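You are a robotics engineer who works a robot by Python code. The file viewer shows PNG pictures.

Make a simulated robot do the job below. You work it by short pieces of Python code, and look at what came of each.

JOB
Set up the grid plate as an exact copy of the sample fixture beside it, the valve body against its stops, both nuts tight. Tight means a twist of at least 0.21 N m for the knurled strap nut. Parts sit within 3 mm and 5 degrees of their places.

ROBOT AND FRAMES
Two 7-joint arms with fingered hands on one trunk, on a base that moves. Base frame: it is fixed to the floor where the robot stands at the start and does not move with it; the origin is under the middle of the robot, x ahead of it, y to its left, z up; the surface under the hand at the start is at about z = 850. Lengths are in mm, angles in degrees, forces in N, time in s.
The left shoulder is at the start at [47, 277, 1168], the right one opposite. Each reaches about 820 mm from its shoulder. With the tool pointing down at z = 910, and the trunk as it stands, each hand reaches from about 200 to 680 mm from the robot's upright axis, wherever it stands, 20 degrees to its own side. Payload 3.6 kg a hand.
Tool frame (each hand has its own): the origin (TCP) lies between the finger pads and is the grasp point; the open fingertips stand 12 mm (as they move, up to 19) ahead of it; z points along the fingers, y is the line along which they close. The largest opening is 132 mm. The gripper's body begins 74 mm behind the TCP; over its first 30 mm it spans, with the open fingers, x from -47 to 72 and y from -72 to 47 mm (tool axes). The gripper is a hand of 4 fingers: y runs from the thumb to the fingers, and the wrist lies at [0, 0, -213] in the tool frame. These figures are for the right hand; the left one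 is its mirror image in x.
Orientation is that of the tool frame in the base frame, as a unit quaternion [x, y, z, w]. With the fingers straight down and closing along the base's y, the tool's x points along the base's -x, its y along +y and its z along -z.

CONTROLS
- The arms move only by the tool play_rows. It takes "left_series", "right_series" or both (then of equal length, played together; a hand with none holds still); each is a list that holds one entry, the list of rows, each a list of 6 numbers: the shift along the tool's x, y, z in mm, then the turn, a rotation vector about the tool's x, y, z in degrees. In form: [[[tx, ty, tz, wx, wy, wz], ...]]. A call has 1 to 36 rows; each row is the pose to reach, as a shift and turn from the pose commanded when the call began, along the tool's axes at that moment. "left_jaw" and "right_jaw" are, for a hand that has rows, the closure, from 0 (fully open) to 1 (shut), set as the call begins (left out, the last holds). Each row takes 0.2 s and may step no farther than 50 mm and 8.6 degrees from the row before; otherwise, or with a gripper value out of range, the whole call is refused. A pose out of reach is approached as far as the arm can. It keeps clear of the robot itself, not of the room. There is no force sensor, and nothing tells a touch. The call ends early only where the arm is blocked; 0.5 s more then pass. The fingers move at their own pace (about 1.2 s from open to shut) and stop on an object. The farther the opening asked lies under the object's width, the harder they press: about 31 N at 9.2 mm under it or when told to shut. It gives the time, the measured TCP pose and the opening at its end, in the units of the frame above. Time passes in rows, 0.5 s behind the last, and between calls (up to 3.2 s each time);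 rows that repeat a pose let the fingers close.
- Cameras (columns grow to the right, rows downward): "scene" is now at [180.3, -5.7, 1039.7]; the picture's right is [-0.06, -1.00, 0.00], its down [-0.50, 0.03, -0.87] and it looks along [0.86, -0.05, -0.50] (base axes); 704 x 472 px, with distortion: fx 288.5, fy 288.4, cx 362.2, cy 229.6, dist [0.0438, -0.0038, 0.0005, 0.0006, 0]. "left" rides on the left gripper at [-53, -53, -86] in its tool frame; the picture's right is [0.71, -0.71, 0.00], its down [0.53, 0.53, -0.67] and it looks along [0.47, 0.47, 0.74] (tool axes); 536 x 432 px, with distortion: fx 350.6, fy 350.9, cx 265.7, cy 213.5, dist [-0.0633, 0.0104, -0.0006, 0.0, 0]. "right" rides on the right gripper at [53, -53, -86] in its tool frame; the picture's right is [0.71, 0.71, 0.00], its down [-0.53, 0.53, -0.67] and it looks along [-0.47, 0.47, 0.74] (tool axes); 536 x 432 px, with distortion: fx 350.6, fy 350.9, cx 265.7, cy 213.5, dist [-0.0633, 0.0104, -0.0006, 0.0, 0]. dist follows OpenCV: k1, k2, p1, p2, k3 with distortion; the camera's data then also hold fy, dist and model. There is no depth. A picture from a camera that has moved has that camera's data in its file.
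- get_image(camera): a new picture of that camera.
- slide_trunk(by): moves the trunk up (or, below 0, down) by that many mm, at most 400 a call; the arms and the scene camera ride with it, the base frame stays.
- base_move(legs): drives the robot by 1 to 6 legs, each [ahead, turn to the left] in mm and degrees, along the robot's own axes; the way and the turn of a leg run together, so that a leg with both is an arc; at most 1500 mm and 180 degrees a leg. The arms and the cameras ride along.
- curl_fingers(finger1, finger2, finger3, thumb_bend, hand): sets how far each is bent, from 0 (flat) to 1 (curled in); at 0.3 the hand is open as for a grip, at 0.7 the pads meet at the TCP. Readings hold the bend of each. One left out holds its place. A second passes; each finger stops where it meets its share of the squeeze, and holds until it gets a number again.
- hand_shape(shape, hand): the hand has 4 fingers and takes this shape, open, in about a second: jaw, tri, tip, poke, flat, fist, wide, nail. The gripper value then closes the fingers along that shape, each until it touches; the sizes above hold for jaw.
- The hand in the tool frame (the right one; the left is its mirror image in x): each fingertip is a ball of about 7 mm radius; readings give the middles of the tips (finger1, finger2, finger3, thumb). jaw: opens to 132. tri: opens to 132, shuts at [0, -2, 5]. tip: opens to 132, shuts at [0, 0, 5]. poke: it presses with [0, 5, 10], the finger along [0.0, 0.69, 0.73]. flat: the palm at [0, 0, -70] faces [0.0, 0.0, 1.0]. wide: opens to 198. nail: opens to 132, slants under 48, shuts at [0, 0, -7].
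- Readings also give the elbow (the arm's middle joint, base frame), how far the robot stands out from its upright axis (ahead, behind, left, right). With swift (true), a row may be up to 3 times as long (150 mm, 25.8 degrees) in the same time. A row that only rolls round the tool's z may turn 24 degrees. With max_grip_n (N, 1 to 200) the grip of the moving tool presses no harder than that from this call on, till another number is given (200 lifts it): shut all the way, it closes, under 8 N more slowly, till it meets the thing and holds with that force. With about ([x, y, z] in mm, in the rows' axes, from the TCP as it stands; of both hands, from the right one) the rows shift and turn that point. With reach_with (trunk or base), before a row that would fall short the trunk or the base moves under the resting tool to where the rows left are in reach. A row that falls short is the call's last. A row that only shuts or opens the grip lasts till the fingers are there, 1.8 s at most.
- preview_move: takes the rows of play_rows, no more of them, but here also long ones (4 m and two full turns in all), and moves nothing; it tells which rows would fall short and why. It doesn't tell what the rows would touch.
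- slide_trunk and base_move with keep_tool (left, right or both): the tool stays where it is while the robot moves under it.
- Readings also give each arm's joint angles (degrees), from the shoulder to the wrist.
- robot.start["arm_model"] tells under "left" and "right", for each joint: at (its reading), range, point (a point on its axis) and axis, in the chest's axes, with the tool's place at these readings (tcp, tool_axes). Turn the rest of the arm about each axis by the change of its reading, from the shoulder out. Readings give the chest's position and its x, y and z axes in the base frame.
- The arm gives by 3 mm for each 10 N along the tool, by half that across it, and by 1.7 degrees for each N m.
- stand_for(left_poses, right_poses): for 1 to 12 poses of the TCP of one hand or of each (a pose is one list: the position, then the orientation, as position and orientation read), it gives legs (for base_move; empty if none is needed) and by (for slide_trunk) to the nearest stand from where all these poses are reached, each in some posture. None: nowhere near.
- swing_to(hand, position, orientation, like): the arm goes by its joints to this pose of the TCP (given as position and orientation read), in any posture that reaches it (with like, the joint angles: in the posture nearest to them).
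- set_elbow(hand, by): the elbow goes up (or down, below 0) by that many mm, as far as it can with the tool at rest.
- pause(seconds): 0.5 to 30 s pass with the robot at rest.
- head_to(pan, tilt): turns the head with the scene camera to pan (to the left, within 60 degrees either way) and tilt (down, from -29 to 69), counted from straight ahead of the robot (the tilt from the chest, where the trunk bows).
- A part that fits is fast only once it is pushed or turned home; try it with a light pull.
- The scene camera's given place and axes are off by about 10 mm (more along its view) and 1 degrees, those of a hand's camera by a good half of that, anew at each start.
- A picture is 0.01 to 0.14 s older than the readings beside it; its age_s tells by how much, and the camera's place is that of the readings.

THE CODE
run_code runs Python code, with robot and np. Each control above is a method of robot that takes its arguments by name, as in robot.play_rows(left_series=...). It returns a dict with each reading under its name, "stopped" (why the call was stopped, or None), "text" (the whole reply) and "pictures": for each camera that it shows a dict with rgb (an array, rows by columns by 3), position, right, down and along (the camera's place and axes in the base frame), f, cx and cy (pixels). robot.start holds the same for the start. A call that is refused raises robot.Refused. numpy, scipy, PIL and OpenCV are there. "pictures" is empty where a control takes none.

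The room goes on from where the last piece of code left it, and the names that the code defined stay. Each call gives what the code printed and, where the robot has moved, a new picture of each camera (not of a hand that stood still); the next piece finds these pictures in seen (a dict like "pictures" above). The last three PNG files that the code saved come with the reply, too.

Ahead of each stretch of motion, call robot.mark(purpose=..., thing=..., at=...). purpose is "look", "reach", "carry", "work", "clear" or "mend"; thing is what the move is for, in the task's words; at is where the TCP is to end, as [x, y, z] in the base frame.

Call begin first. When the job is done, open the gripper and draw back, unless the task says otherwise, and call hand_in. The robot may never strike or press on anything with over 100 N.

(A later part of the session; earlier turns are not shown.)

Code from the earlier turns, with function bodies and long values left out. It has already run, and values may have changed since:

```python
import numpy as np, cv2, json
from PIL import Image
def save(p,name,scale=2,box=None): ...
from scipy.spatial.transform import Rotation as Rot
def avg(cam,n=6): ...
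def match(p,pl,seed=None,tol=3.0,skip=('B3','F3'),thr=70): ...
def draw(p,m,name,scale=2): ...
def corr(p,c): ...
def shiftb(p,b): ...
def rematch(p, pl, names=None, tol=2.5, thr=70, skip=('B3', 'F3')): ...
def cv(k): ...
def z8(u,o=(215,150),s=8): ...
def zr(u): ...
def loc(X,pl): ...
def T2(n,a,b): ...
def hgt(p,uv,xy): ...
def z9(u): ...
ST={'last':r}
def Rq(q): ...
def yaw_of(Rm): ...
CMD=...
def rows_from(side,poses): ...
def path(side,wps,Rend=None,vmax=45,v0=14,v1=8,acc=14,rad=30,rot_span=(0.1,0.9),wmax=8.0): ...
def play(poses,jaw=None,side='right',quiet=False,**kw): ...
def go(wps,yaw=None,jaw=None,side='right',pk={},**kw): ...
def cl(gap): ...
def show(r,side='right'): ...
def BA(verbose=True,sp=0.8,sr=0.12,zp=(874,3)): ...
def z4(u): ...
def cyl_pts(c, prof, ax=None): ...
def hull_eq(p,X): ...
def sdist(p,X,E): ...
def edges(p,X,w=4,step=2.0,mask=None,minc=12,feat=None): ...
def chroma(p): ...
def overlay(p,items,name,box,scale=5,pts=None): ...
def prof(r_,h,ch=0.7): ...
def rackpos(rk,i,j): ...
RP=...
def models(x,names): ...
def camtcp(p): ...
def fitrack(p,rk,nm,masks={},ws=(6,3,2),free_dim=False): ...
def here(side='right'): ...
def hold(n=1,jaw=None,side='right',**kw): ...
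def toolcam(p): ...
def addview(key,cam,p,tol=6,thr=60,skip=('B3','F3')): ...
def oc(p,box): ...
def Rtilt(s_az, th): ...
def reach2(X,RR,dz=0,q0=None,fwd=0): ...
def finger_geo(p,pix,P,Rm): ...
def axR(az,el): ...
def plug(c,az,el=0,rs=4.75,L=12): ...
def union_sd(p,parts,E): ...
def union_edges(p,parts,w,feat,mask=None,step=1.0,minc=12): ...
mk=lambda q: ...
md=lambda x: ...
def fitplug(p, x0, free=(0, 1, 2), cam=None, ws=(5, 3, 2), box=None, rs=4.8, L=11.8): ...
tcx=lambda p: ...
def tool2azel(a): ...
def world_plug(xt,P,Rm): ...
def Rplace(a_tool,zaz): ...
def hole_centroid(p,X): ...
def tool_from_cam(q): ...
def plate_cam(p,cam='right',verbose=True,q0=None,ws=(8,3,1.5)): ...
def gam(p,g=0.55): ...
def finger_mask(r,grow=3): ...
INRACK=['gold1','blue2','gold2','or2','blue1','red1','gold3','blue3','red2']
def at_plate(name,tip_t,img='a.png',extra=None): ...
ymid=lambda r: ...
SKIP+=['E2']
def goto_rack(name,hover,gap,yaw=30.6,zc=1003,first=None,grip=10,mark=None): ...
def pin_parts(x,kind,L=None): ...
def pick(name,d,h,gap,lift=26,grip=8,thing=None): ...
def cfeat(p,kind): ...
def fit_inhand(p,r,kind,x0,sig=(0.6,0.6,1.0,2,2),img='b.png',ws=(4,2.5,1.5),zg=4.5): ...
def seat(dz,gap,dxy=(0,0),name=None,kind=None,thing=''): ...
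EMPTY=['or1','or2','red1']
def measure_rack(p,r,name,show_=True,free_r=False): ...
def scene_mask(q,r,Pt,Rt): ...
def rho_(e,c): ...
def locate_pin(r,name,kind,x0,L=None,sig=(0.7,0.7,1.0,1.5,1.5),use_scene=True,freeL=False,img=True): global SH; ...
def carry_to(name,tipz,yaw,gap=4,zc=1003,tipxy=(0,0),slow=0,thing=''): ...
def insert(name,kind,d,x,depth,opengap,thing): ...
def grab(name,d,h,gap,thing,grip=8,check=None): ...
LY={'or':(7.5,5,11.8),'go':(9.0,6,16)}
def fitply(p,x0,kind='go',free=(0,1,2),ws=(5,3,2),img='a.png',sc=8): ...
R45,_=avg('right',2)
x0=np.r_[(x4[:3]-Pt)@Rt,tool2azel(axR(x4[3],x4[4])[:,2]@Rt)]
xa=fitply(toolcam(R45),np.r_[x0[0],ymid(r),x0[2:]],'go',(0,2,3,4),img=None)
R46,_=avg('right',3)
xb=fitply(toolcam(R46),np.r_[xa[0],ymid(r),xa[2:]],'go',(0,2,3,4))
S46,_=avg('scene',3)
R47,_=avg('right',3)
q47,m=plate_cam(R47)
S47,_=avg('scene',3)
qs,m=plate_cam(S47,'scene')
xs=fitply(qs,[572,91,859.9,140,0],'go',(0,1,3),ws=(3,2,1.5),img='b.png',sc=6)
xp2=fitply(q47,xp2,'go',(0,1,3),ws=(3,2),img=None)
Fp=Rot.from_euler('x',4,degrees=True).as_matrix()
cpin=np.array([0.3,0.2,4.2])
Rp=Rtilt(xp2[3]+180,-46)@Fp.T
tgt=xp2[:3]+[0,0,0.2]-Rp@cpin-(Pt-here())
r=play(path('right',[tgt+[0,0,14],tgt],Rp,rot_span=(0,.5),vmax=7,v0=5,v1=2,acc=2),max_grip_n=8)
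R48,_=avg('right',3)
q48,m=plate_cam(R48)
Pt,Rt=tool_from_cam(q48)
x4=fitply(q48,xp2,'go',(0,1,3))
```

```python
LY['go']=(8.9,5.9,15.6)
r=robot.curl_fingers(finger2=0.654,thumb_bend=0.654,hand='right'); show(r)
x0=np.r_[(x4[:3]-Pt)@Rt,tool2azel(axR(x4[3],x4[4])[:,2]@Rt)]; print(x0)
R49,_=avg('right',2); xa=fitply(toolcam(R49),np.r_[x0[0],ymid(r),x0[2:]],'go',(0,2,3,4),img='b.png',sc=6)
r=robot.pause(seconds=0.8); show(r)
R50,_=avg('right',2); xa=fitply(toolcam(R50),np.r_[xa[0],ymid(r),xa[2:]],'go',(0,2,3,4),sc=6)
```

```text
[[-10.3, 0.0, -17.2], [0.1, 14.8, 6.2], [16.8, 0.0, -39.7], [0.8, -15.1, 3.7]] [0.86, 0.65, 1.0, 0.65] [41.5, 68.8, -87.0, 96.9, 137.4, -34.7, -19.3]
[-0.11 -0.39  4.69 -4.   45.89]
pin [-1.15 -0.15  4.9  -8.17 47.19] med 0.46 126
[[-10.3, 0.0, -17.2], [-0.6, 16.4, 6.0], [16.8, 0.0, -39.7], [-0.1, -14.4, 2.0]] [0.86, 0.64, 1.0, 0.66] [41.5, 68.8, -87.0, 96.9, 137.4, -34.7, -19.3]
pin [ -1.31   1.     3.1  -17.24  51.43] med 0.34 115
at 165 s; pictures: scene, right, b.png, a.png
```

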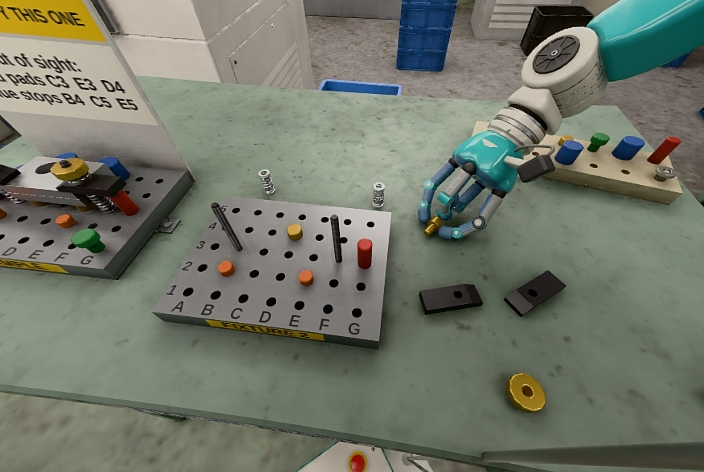

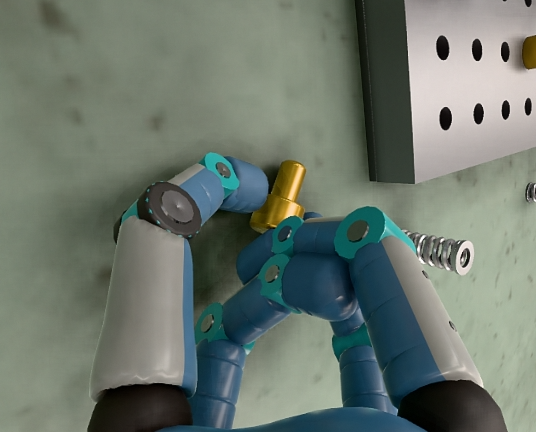

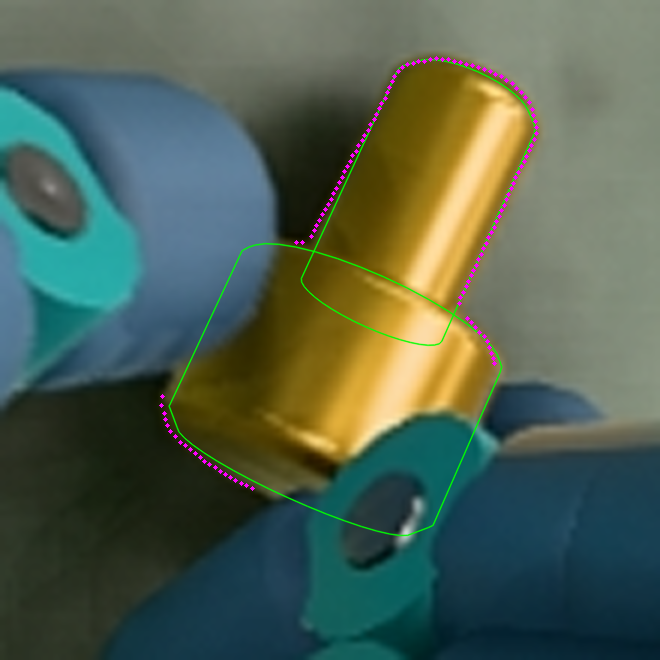

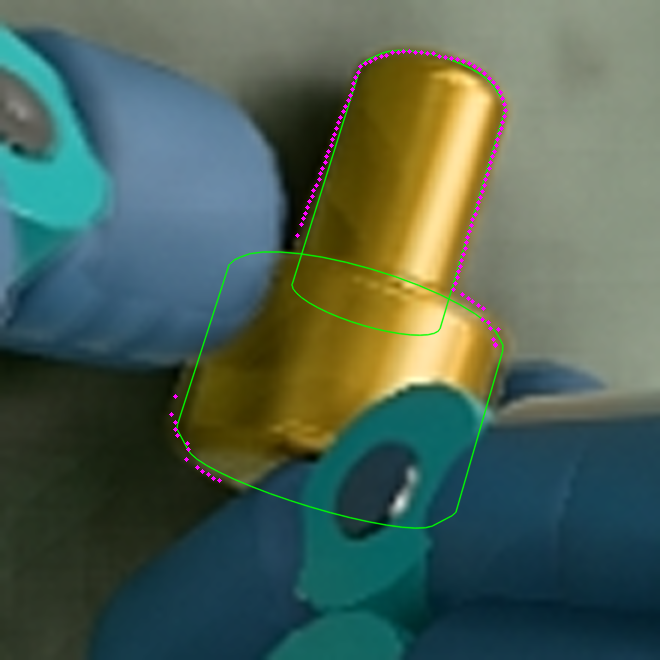

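```python
r=go([here()+[0,0,12]],pk=dict(vmax=4,v0=2,v1=4,acc=1.5)); show(r)
R51,_=avg('right',2); xb=fitply(toolcam(R51),np.r_[xa[0],ymid(r),xa[2:]],'go',(0,1,2,3,4),sc=6)
S51,_=avg('scene',3); save(S51,'b.png',12,(400,190,470,250))
```

```text
t166.7 n4 stop=None pos[579.9  82.  874. ] err[-1.56 -0.92  1.08] rot[-0.21  0.08 -0.08] gap8.5
[[-10.3, 0.0, -17.2], [-0.3, 15.1, 5.4], [16.8, 0.0, -39.7], [0.2, -11.0, 0.0]] [0.86, 0.65, 1.0, 0.66] [43.6, 70.5, -88.6, 98.9, 138.4, -34.4, -19.0]
pin [ -5.57   6.08   4.68 -16.18  47.25] med 0.29 26
at 167 s; pictures: scene, right, a.png, b.png
```

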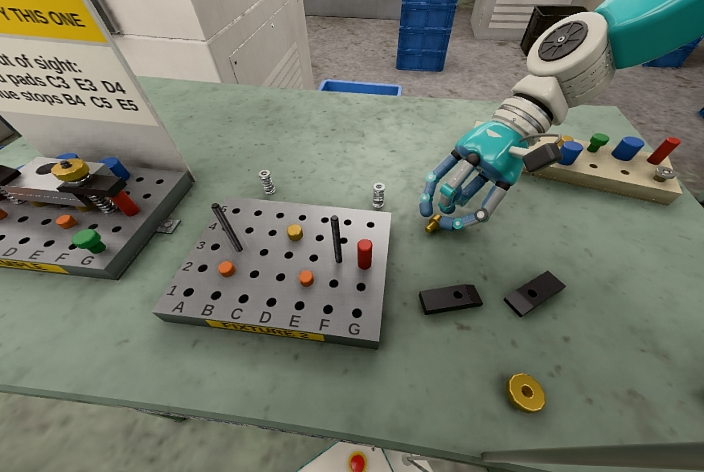

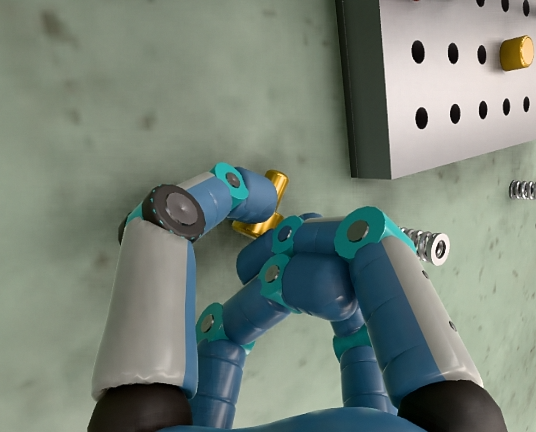

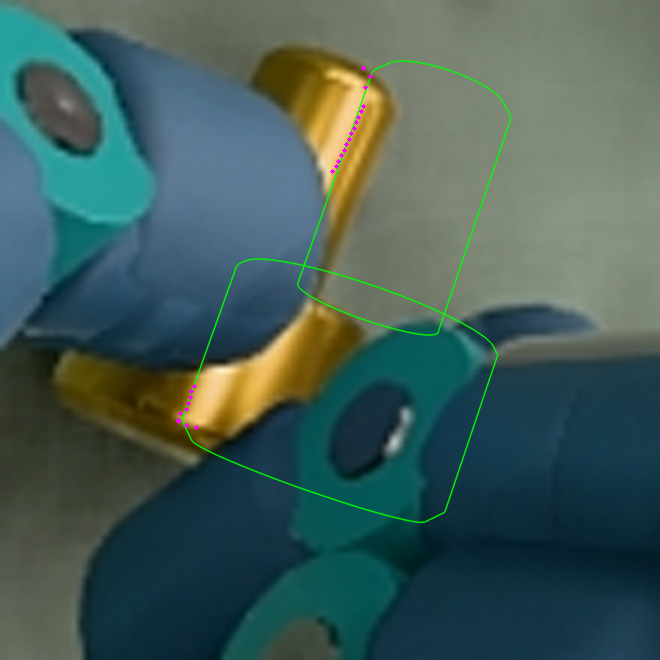

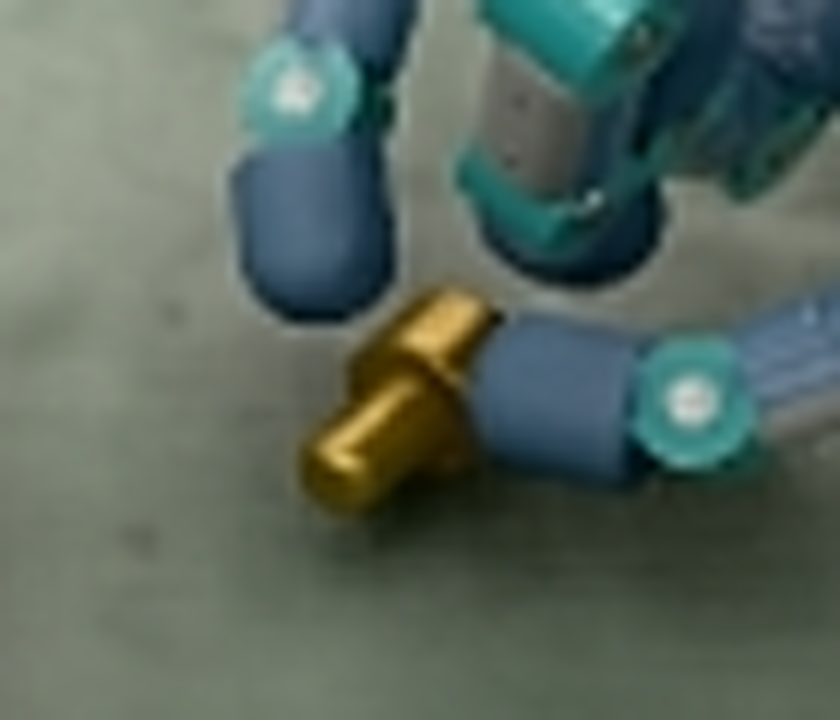

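```python
r=robot.curl_fingers(finger2=0.59,thumb_bend=0.57,hand='right'); show(r)
r=robot.curl_fingers(thumb_bend=0.62,hand='right'); show(r)
R52,_=avg('right',3); q52,m=plate_cam(R52); Pt,Rt=tool_from_cam(q52); print(Pt-here())
S52,_=avg('scene',3); qs,m=plate_cam(S52,'scene')
xs=fitply(qs,[580,86,859.9,145,0],'go',(0,1,3),ws=(3,2,1.5),img='b.png',sc=6)
xp2=fitply(q52,xs,'go',(0,1,3),ws=(6,4,3,2),sc=6)
```

```text
[[-10.3, 0.0, -17.2], [0.4, 22.7, 5.4], [16.8, 0.0, -39.7], [-0.4, -23.9, 1.0]] [0.86, 0.6, 1.0, 0.57] [43.6, 70.4, -88.6, 98.9, 138.3, -34.2, -18.9]
[[-10.3, 0.0, -17.2], [0.0, 25.1, 5.2], [16.8, 0.0, -39.7], [0.0, -20.1, 4.7]] [0.86, 0.59, 1.0, 0.62] [43.6, 70.4, -88.6, 98.9, 138.3, -34.2, -18.9]
10 holes med 0.06 cam corr [ 2.09  0.45  0.71  0.21 -0.17  0.03] bias 0.03
[-1.77  2.1   1.44]
27 holes med 0.06 cam corr [ 0.17  0.47 -0.59  0.04  0.01 -0.02] bias -0.05
pin [583.43  84.34 859.9  145.02   0.  ] med 0.26 53
pin [583.13  83.8  859.9  143.46   0.  ] med 0.17 114
at 169 s; pictures: scene, right, b.png, a.png
```

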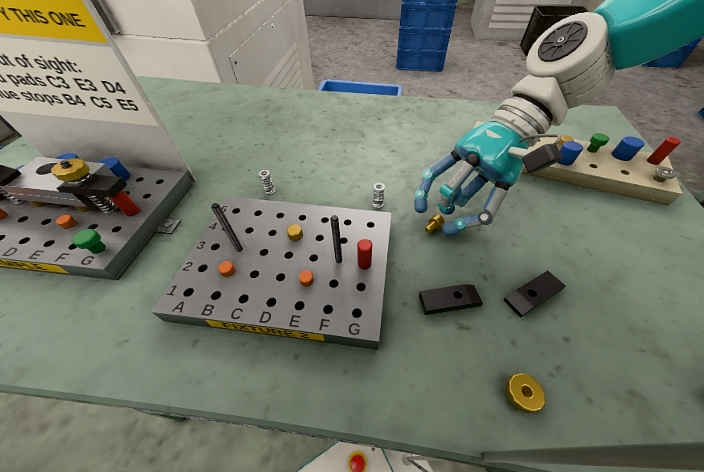

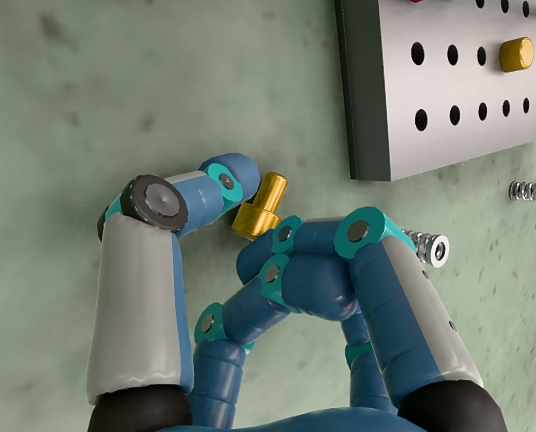

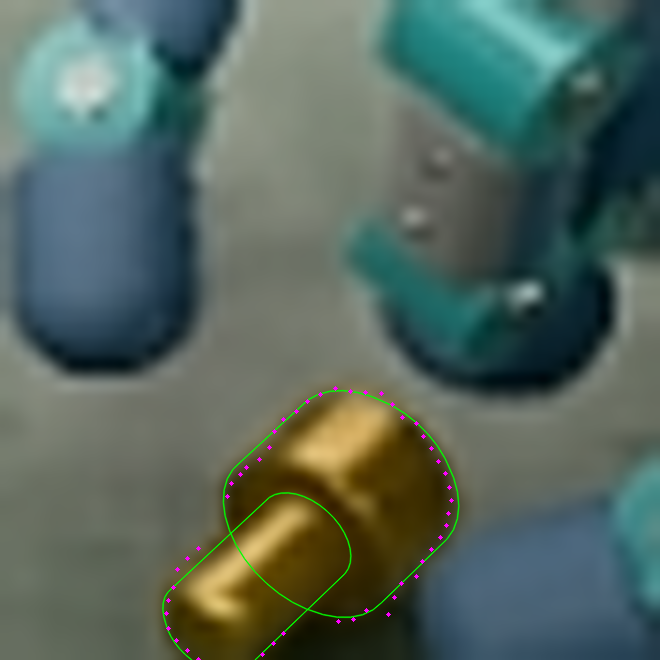

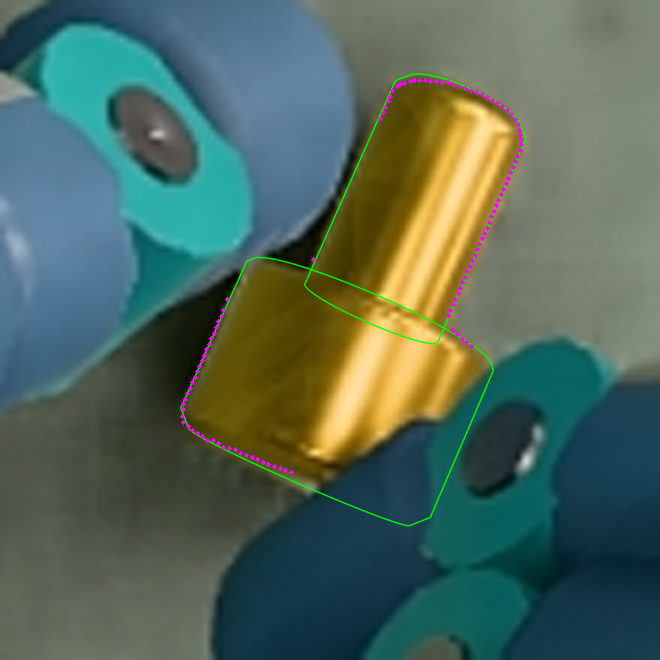

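```python
cpin=np.array([0.55,-3.4,5.45])
Rp=Rtilt(144+180,-46); tgt=xp2[:3]+[0,0,-0.1]-Rp@cpin-np.array([-2.0,2.05,2.0])
r=play(path('right',[tgt+[0,0,10],tgt],Rp,rot_span=(0,.5),vmax=6,v0=5,v1=2,acc=2),max_grip_n=8); show(r)
R53,_=avg('right',3); q53,m=plate_cam(R53); Pt,Rt=tool_from_cam(q53)
x4=fitply(q53,xp2,'go',(0,1,3),sc=6,img='b.png'); e=x4[:3]-(Pt+Rt@cpin); print(e,Pt-here(),(x4[:3]-Pt)@Rt)
if np.linalg.norm(e)<1.3:
    r=robot.curl_fingers(finger2=0.70,hand='right'); show(r)
    x0=np.r_[(x4[:3]-Pt)@Rt,tool2azel(axR(x4[3],x4[4])[:,2]@Rt)]; print(x0)
    r=robot.pause(seconds=0.6); show(r)
    R54,_=avg('right',2); xa=fitply(toolcam(R54),np.r_[x0[0],ymid(r),x0[2:]],'go',(0,2,3,4),sc=6,ws=(7,5,3,2))
```

```text
t170.2 n4 stop=None pos[588.1  82.1 862.4] err[-2.51  0.12  1.21] rot[0.06 0.04 0.03] gap16.7
[[-10.3, 0.0, -17.2], [0.0, 25.1, 5.2], [16.8, 0.0, -39.7], [0.0, -20.1, 4.7]] [0.86, 0.59, 1.0, 0.62] [45.5, 65.4, -88.4, 89.6, 137.5, -45.9, -22.4]
7 holes med 0.05 cam corr [ 1.37  1.27 -0.12  0.13 -0.17 -0.05] bias 0.05
pin [584.12  83.93 859.9  146.93   0.  ] med 0.47 36
[0.53 0.34 0.55] [-1.53  1.84  1.55] [ 0.78 -2.81  4.91]
[[-10.3, 0.0, -17.2], [-0.4, 19.2, 6.1], [16.8, 0.0, -39.7], [0.0, -20.1, 4.7]] [0.86, 0.62, 1.0, 0.62] [45.6, 65.4, -88.4, 89.6, 137.5, -45.9, -22.3]
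[ 0.78 -2.81  4.91 -4.09 45.93]
[[-10.3, 0.0, -17.2], [0.2, 14.8, 7.4], [16.8, 0.0, -39.7], [0.9, -17.4, 3.9]] [0.86, 0.65, 1.0, 0.63] [45.6, 65.4, -88.3, 89.6, 137.5, -45.9, -22.3]
pin [ 1.23 -1.3   6.68  6.33 47.64] med 0.17 130
at 173 s; pictures: scene, right, b.png, a.png
```

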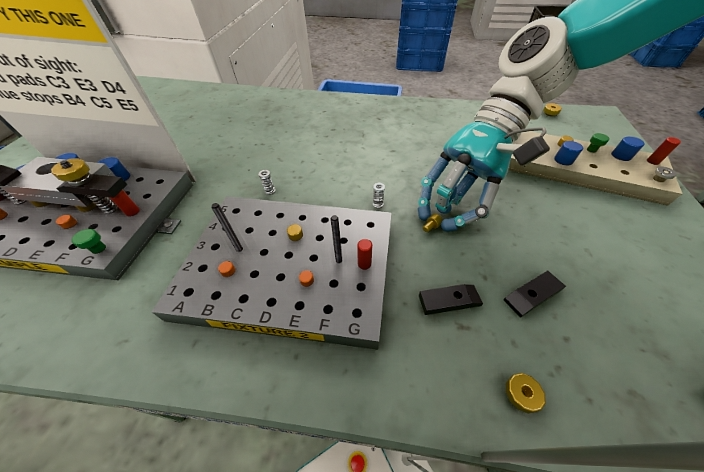

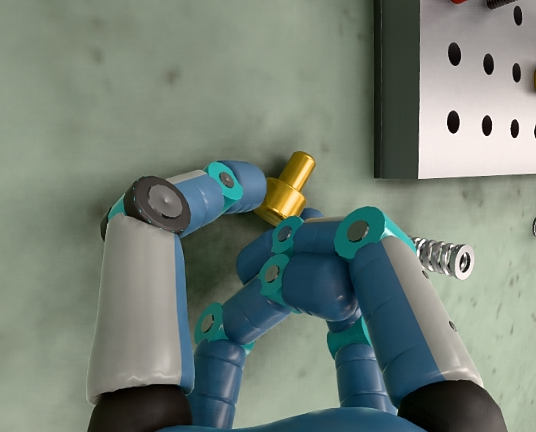

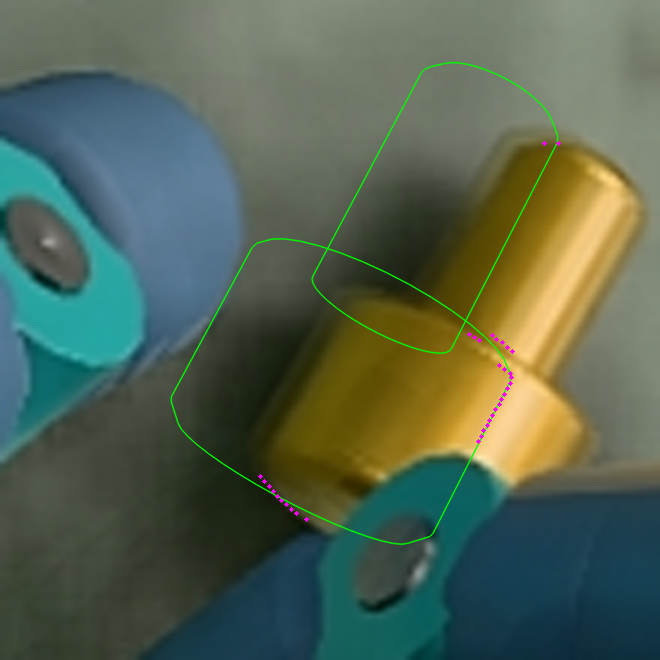

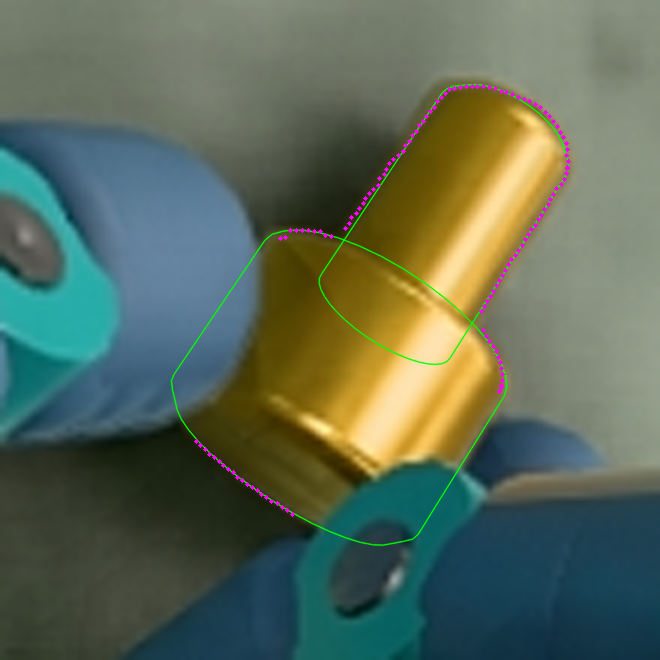

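```python
ims=[R54['rgb'][135:255,200:330]]
for k in range(2):
    r=robot.pause(seconds=0.7); show(r); print(r['right_finger_gap'])
    p_,_=avg('right',2); xa=fitply(toolcam(p_),np.r_[xa[0],ymid(r),xa[2:]],'go',(0,2,3,4),img=None,ws=(7,5,3,2)); ims.append(p_['rgb'][135:255,200:330])
save(np.concatenate(ims,1),'a.png',3.8)
```

```text
[[-10.3, 0.0, -17.2], [-0.1, 11.7, 7.5], [16.8, 0.0, -39.7], [0.2, -15.9, 1.6]] [0.86, 0.65, 1.0, 0.64] [45.6, 65.5, -88.3, 89.6, 137.5, -45.9, -22.4]
11.7
pin [-0.1  -2.1   8.52 43.19 55.03] med 0.57 30
[[-10.3, 0.0, -17.2], [0.1, 10.4, 7.9], [16.8, 0.0, -39.7], [0.2, -16.4, -0.2]] [0.86, 0.66, 1.0, 0.37] [45.6, 65.4, -88.3, 89.6, 137.5, -45.9, -22.4]
11.8
pin [-2.12 -3.   10.9  32.07 49.16] med 0.69 50
at 175 s; pictures: scene, a.png
```

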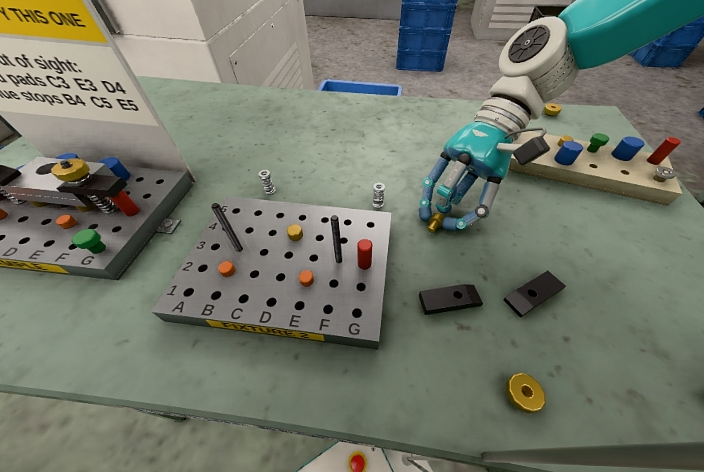

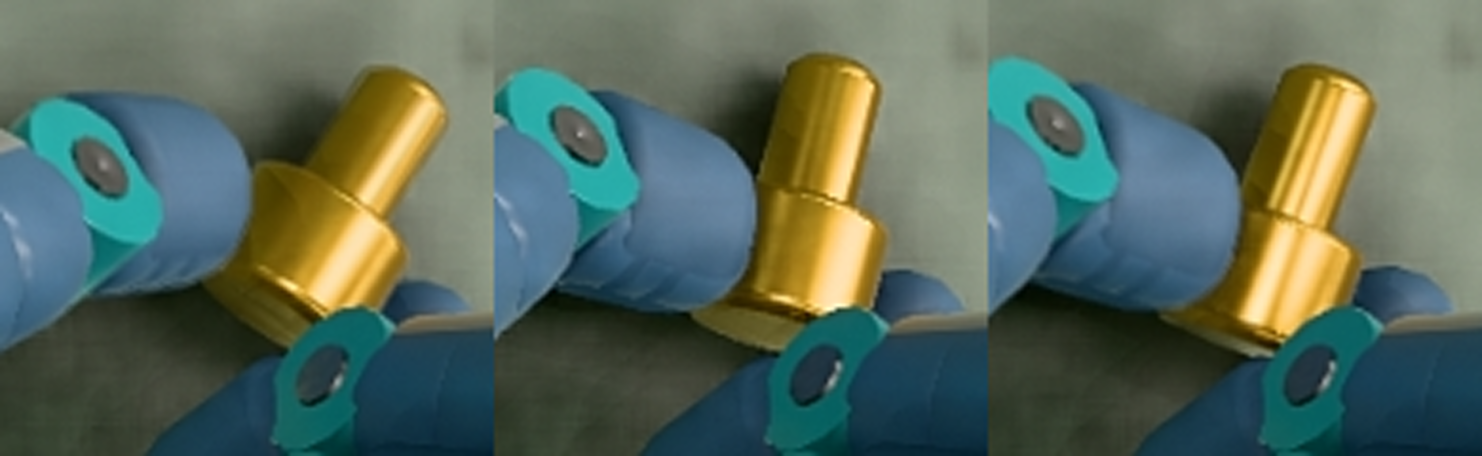

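```python
p,_=avg('right',3); s_,_=avg('scene',3)
save(p,'a.png',2); save(s_,'b.png',2)
r=ST['last']; print(r['text']); print(RP, INRACK, EMPTY, SKIP)
```

```text
time: 170.2
left_position: [370.7, 553.6, 1296.4]
left_orientation: [-0.327, 0.945, -0.003, 0.001]
left_finger_gap: 132.0
left_shape: jaw
left_bend: [0.3, 0.3, 0.3, 0.3]
left_fingertips: [[-73.3, -0.3, 4.9], [0.2, 72.6, 4.7], [72.2, -0.4, 4.8], [0.2, -73.4, 4.8]]
left_joint angles: [88.2, 56.6, -48.8, 93.9, -77.6, 115.1, -29.4]
left_elbow: [121.8, 624.8, 1381.2]
right_position: [588.1, 82.1, 862.4]
right_orientation: [0.284, 0.875, 0.121, -0.372]
right_finger_gap: 16.7
right_shape: fingers
right_bend: [0.86, 0.59, 1.0, 0.62]
right_fingertips: [[-10.3, 0.0, -17.2], [0.0, 25.1, 5.2], [16.8, 0.0, -39.7], [0.0, -20.1, 4.7]]
right_joint angles: [45.5, 65.4, -88.4, 89.6, 137.5, -45.9, -22.4]
right_elbow: [646.6, -204.5, 1212.9]
right joints allow a turn about the tool's z of: [210.0, -160.0]
trunk travel left (down, up): [-574.0, 102.0]
robot x, y, heading: [160.7, 90.2, 37.8]
stands out: [530.0, 250.0, 521.0, 603.0]
chest position: [163.0, 91.8, 1298.3]
chest axes: [[0.7876, 0.6162, -0.0034], [-0.6162, 0.7876, 0.0], [0.0027, 0.0021, 1.0]]
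head pan, tilt: [-30.0, 50.0]
{'w1': (0, 0), 'gold1': (1, 0), 'or1': (2, 0), 'blue2': (3, 0), 'gold2': (4, 0), 'or2': (5, 0), 'w2': (6, 0), 'blue1': (1, 1), 'red1': (2, 1), 'gold3': (3, 1), 'green': (4, 1), 'blue3': (5, 1), 'red2': (6, 1)} ['blue2', 'blue1', 'gold3', 'blue3', 'red2'] ['or1', 'or2', 'red1', 'gold1', 'gold2'] ['B3', 'F3', 'B2', 'E2', 'G3', 'D4']
at 175 s; pictures: a.png, b.png
```

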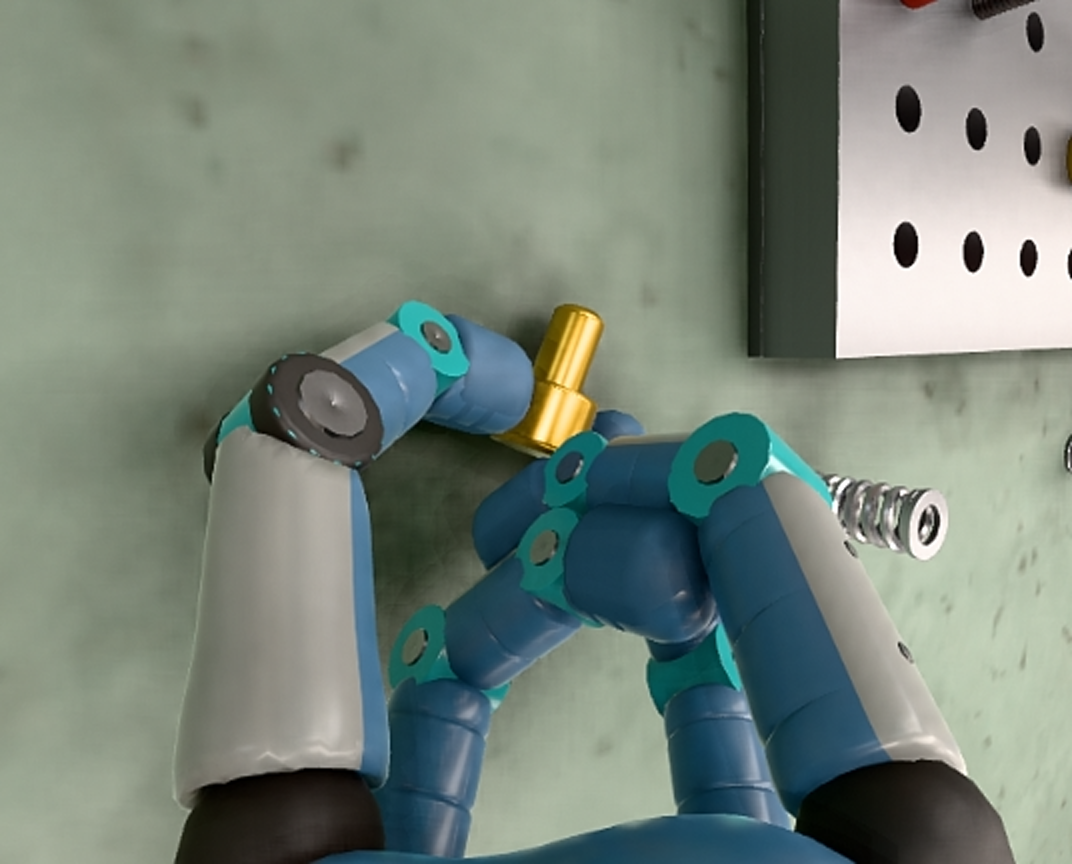

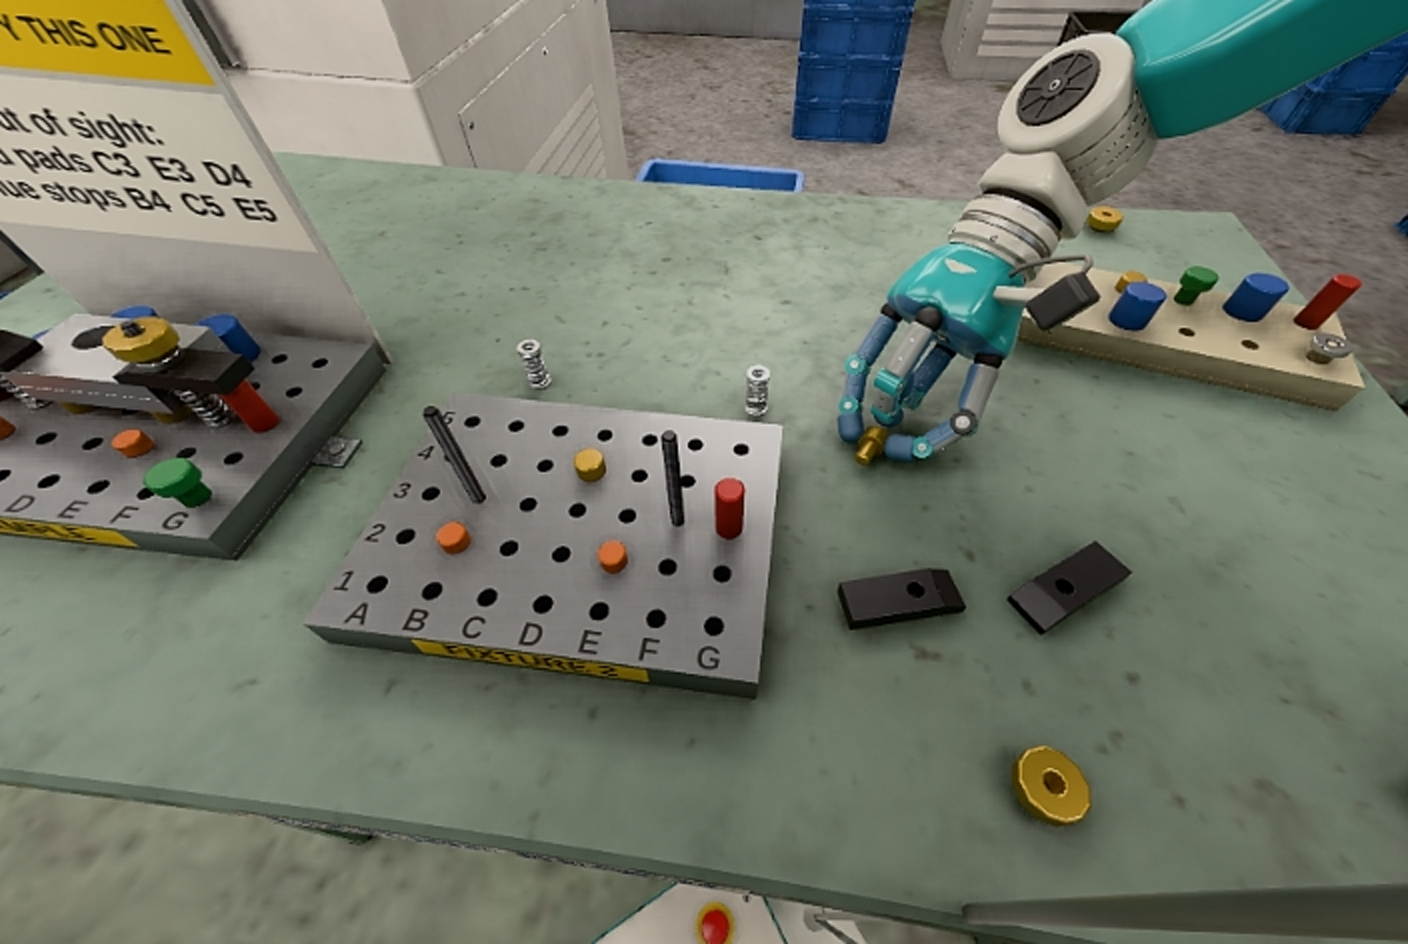

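```python
save(gam(p,.7),'a.png',8,(215,135,345,255)); save(gam(s_,.7),'b.png',12,(405,185,485,245))
print(p['position'],camtcp(p)[0]); 
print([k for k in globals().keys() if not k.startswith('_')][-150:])
```

```text
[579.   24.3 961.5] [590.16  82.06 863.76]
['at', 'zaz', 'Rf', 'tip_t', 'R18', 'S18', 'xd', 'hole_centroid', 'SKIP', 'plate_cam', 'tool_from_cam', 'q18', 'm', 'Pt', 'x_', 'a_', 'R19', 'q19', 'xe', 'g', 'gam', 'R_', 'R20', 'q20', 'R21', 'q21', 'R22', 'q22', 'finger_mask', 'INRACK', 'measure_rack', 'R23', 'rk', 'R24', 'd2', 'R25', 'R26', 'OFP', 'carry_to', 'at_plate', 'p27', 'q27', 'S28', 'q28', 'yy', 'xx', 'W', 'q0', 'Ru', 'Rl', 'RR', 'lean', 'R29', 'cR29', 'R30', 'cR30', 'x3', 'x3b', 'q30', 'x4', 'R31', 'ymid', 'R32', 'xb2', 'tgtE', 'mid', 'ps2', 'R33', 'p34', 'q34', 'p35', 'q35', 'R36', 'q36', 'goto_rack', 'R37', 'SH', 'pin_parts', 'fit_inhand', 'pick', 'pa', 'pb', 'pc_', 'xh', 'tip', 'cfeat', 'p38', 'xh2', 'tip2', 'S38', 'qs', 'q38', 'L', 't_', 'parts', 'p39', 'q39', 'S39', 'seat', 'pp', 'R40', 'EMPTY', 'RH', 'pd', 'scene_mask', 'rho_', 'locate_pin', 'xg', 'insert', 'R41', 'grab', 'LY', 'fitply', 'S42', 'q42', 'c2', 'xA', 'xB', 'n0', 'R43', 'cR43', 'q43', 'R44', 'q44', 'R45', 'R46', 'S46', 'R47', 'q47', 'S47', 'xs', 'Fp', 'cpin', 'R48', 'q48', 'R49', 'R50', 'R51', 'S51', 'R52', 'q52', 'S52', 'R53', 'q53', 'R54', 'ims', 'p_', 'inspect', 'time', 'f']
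at 175 s; pictures: a.png, b.png
```

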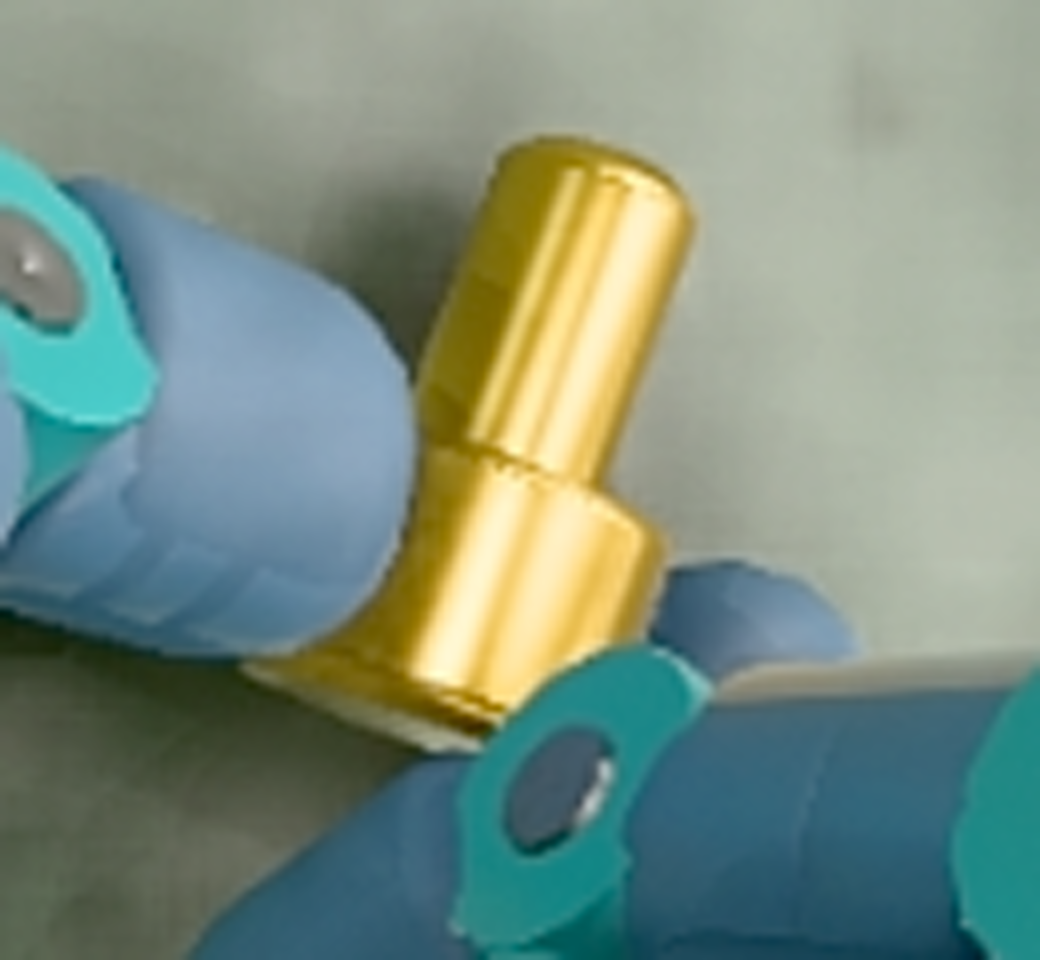

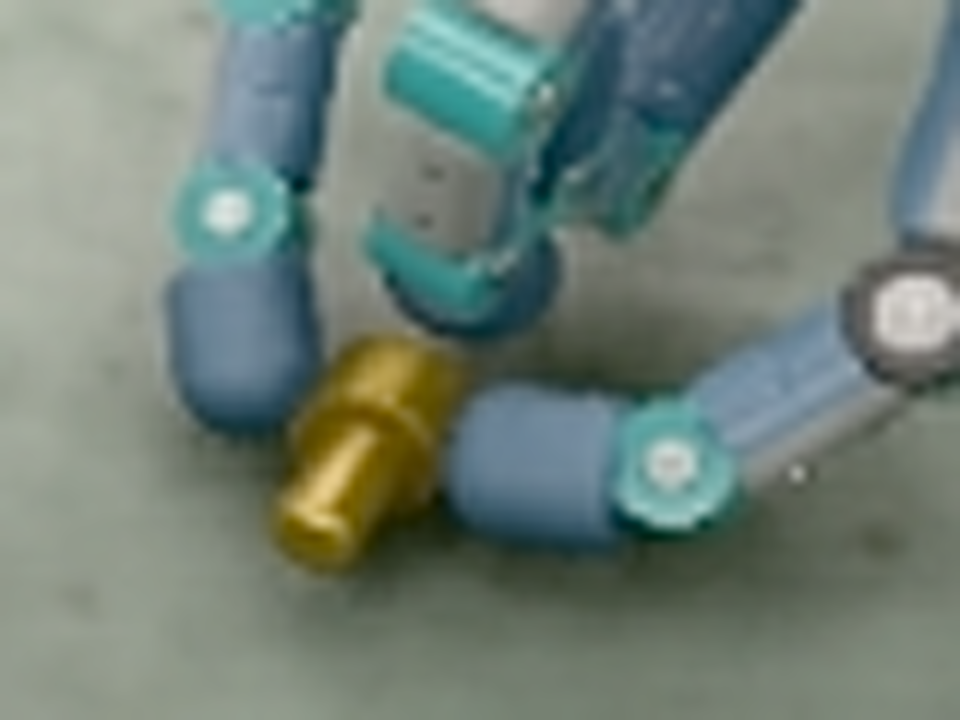

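```python
Rm=CMD['right'][1]; p0=here()
robot.mark(purpose="mend", thing="gold pad", at=(p0+[0,0,16]).tolist())
r=play([(p0+[0,0,z],Rm) for z in (3,8,16)]); show(r)
R55,_=avg('right',3); S55,_=avg('scene',4)
save(gam(R55,.7),'a.png',8,(215,135,345,255)); save(gam(S55,.7),'b.png',12,(405,180,485,240))
```

```text
t175.9 n3 stop=None pos[589.4  82.  878.8] err[-1.21  0.02  1.61] rot[ 0.13 -0.09 -0.03] gap7.2
[[-10.3, 0.0, -17.2], [0.0, 11.6, 7.5], [16.8, 0.0, -39.7], [0.0, -13.3, -2.8]] [0.86, 0.66, 1.0, 0.63] [46.7, 67.5, -88.2, 92.7, 136.9, -45.9, -20.4]
at 176 s; pictures: scene, right, a.png, b.png
```

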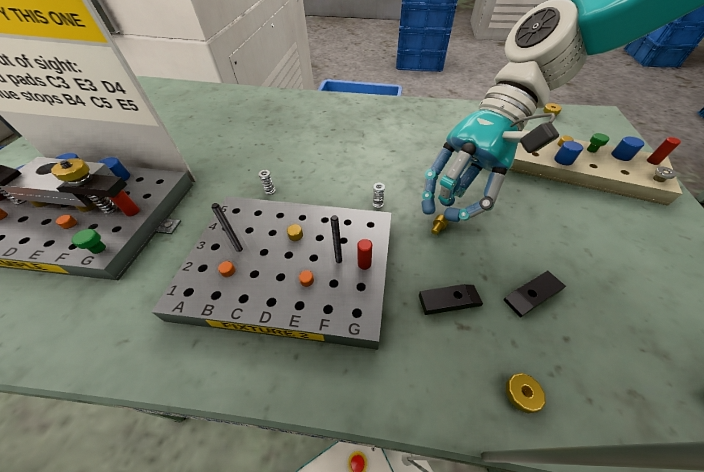

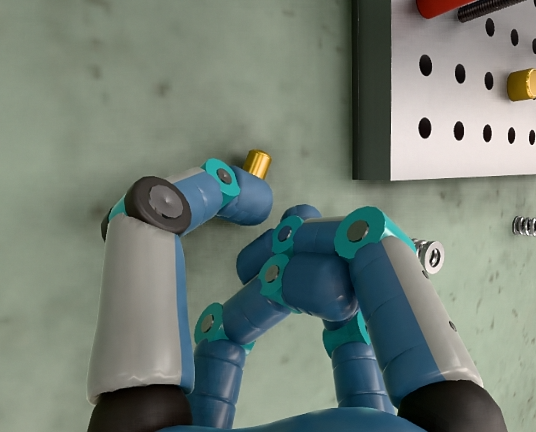

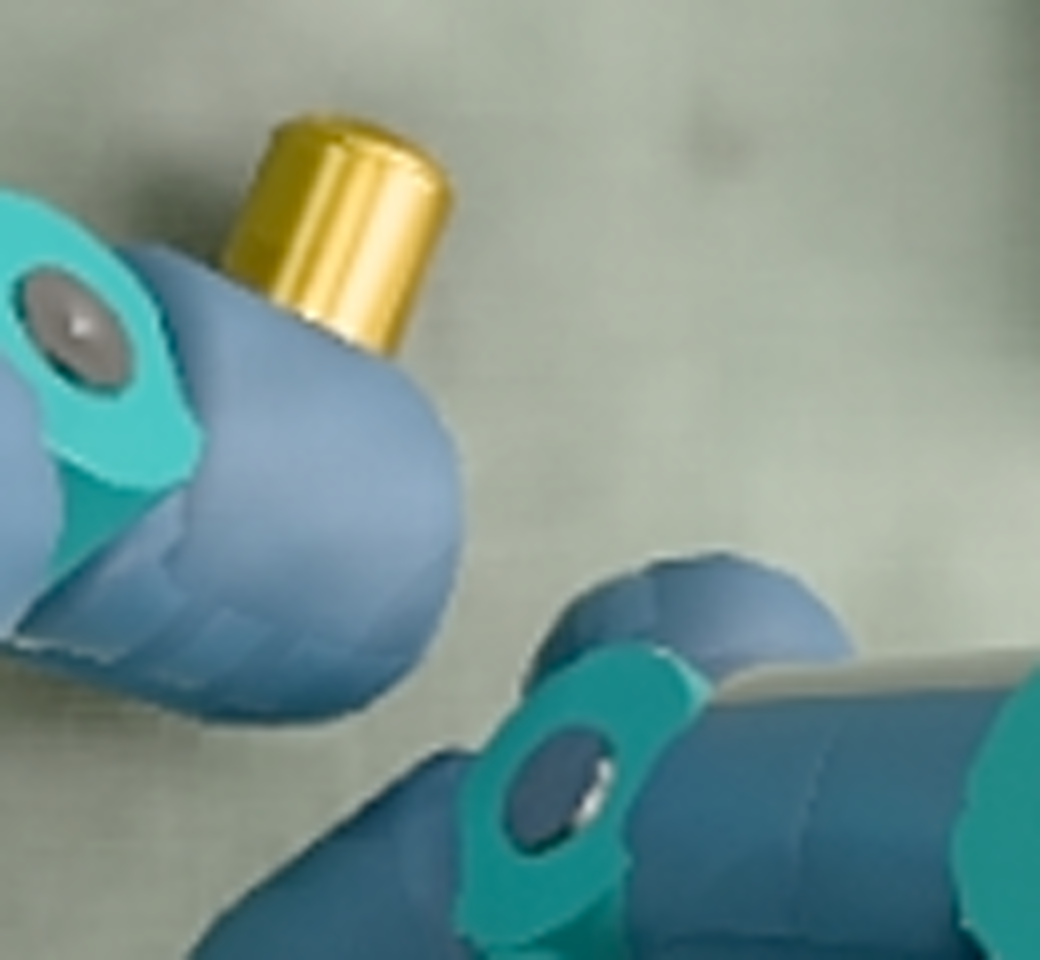

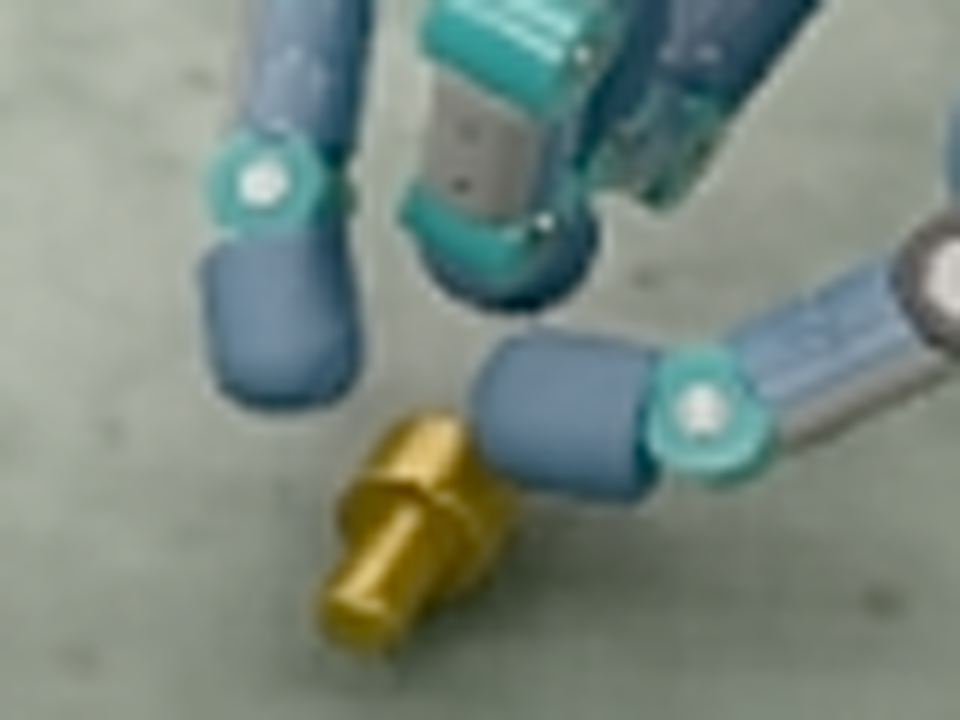

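```python
names=['R16','R17','R18','R19','R29','R30','R31','R32','R33','R43','R44','R45','R46','R47','R48','R49','R50','R51','R52','R53','R54']
tiles=[]
for n in names:
    q=globals().get(n)
    if not isinstance(q,dict) or 'rgb' not in q: continue
    im=cv2.resize(gam(q,.7)['rgb'][140:260,215:345],None,fx=2.4,fy=2.4,interpolation=cv2.INTER_CUBIC).copy()
    cv2.putText(im,n,(5,20),0,.7,(255,0,0),2); tiles.append(im)
while len(tiles)%5: tiles.append(np.zeros_like(tiles[0]))
Image.fromarray(np.vstack([np.hstack(tiles[i:i+5]) for i in range(0,len(tiles),5)])).save('a.png')
```

```text
at 176 s; pictures: a.png
```

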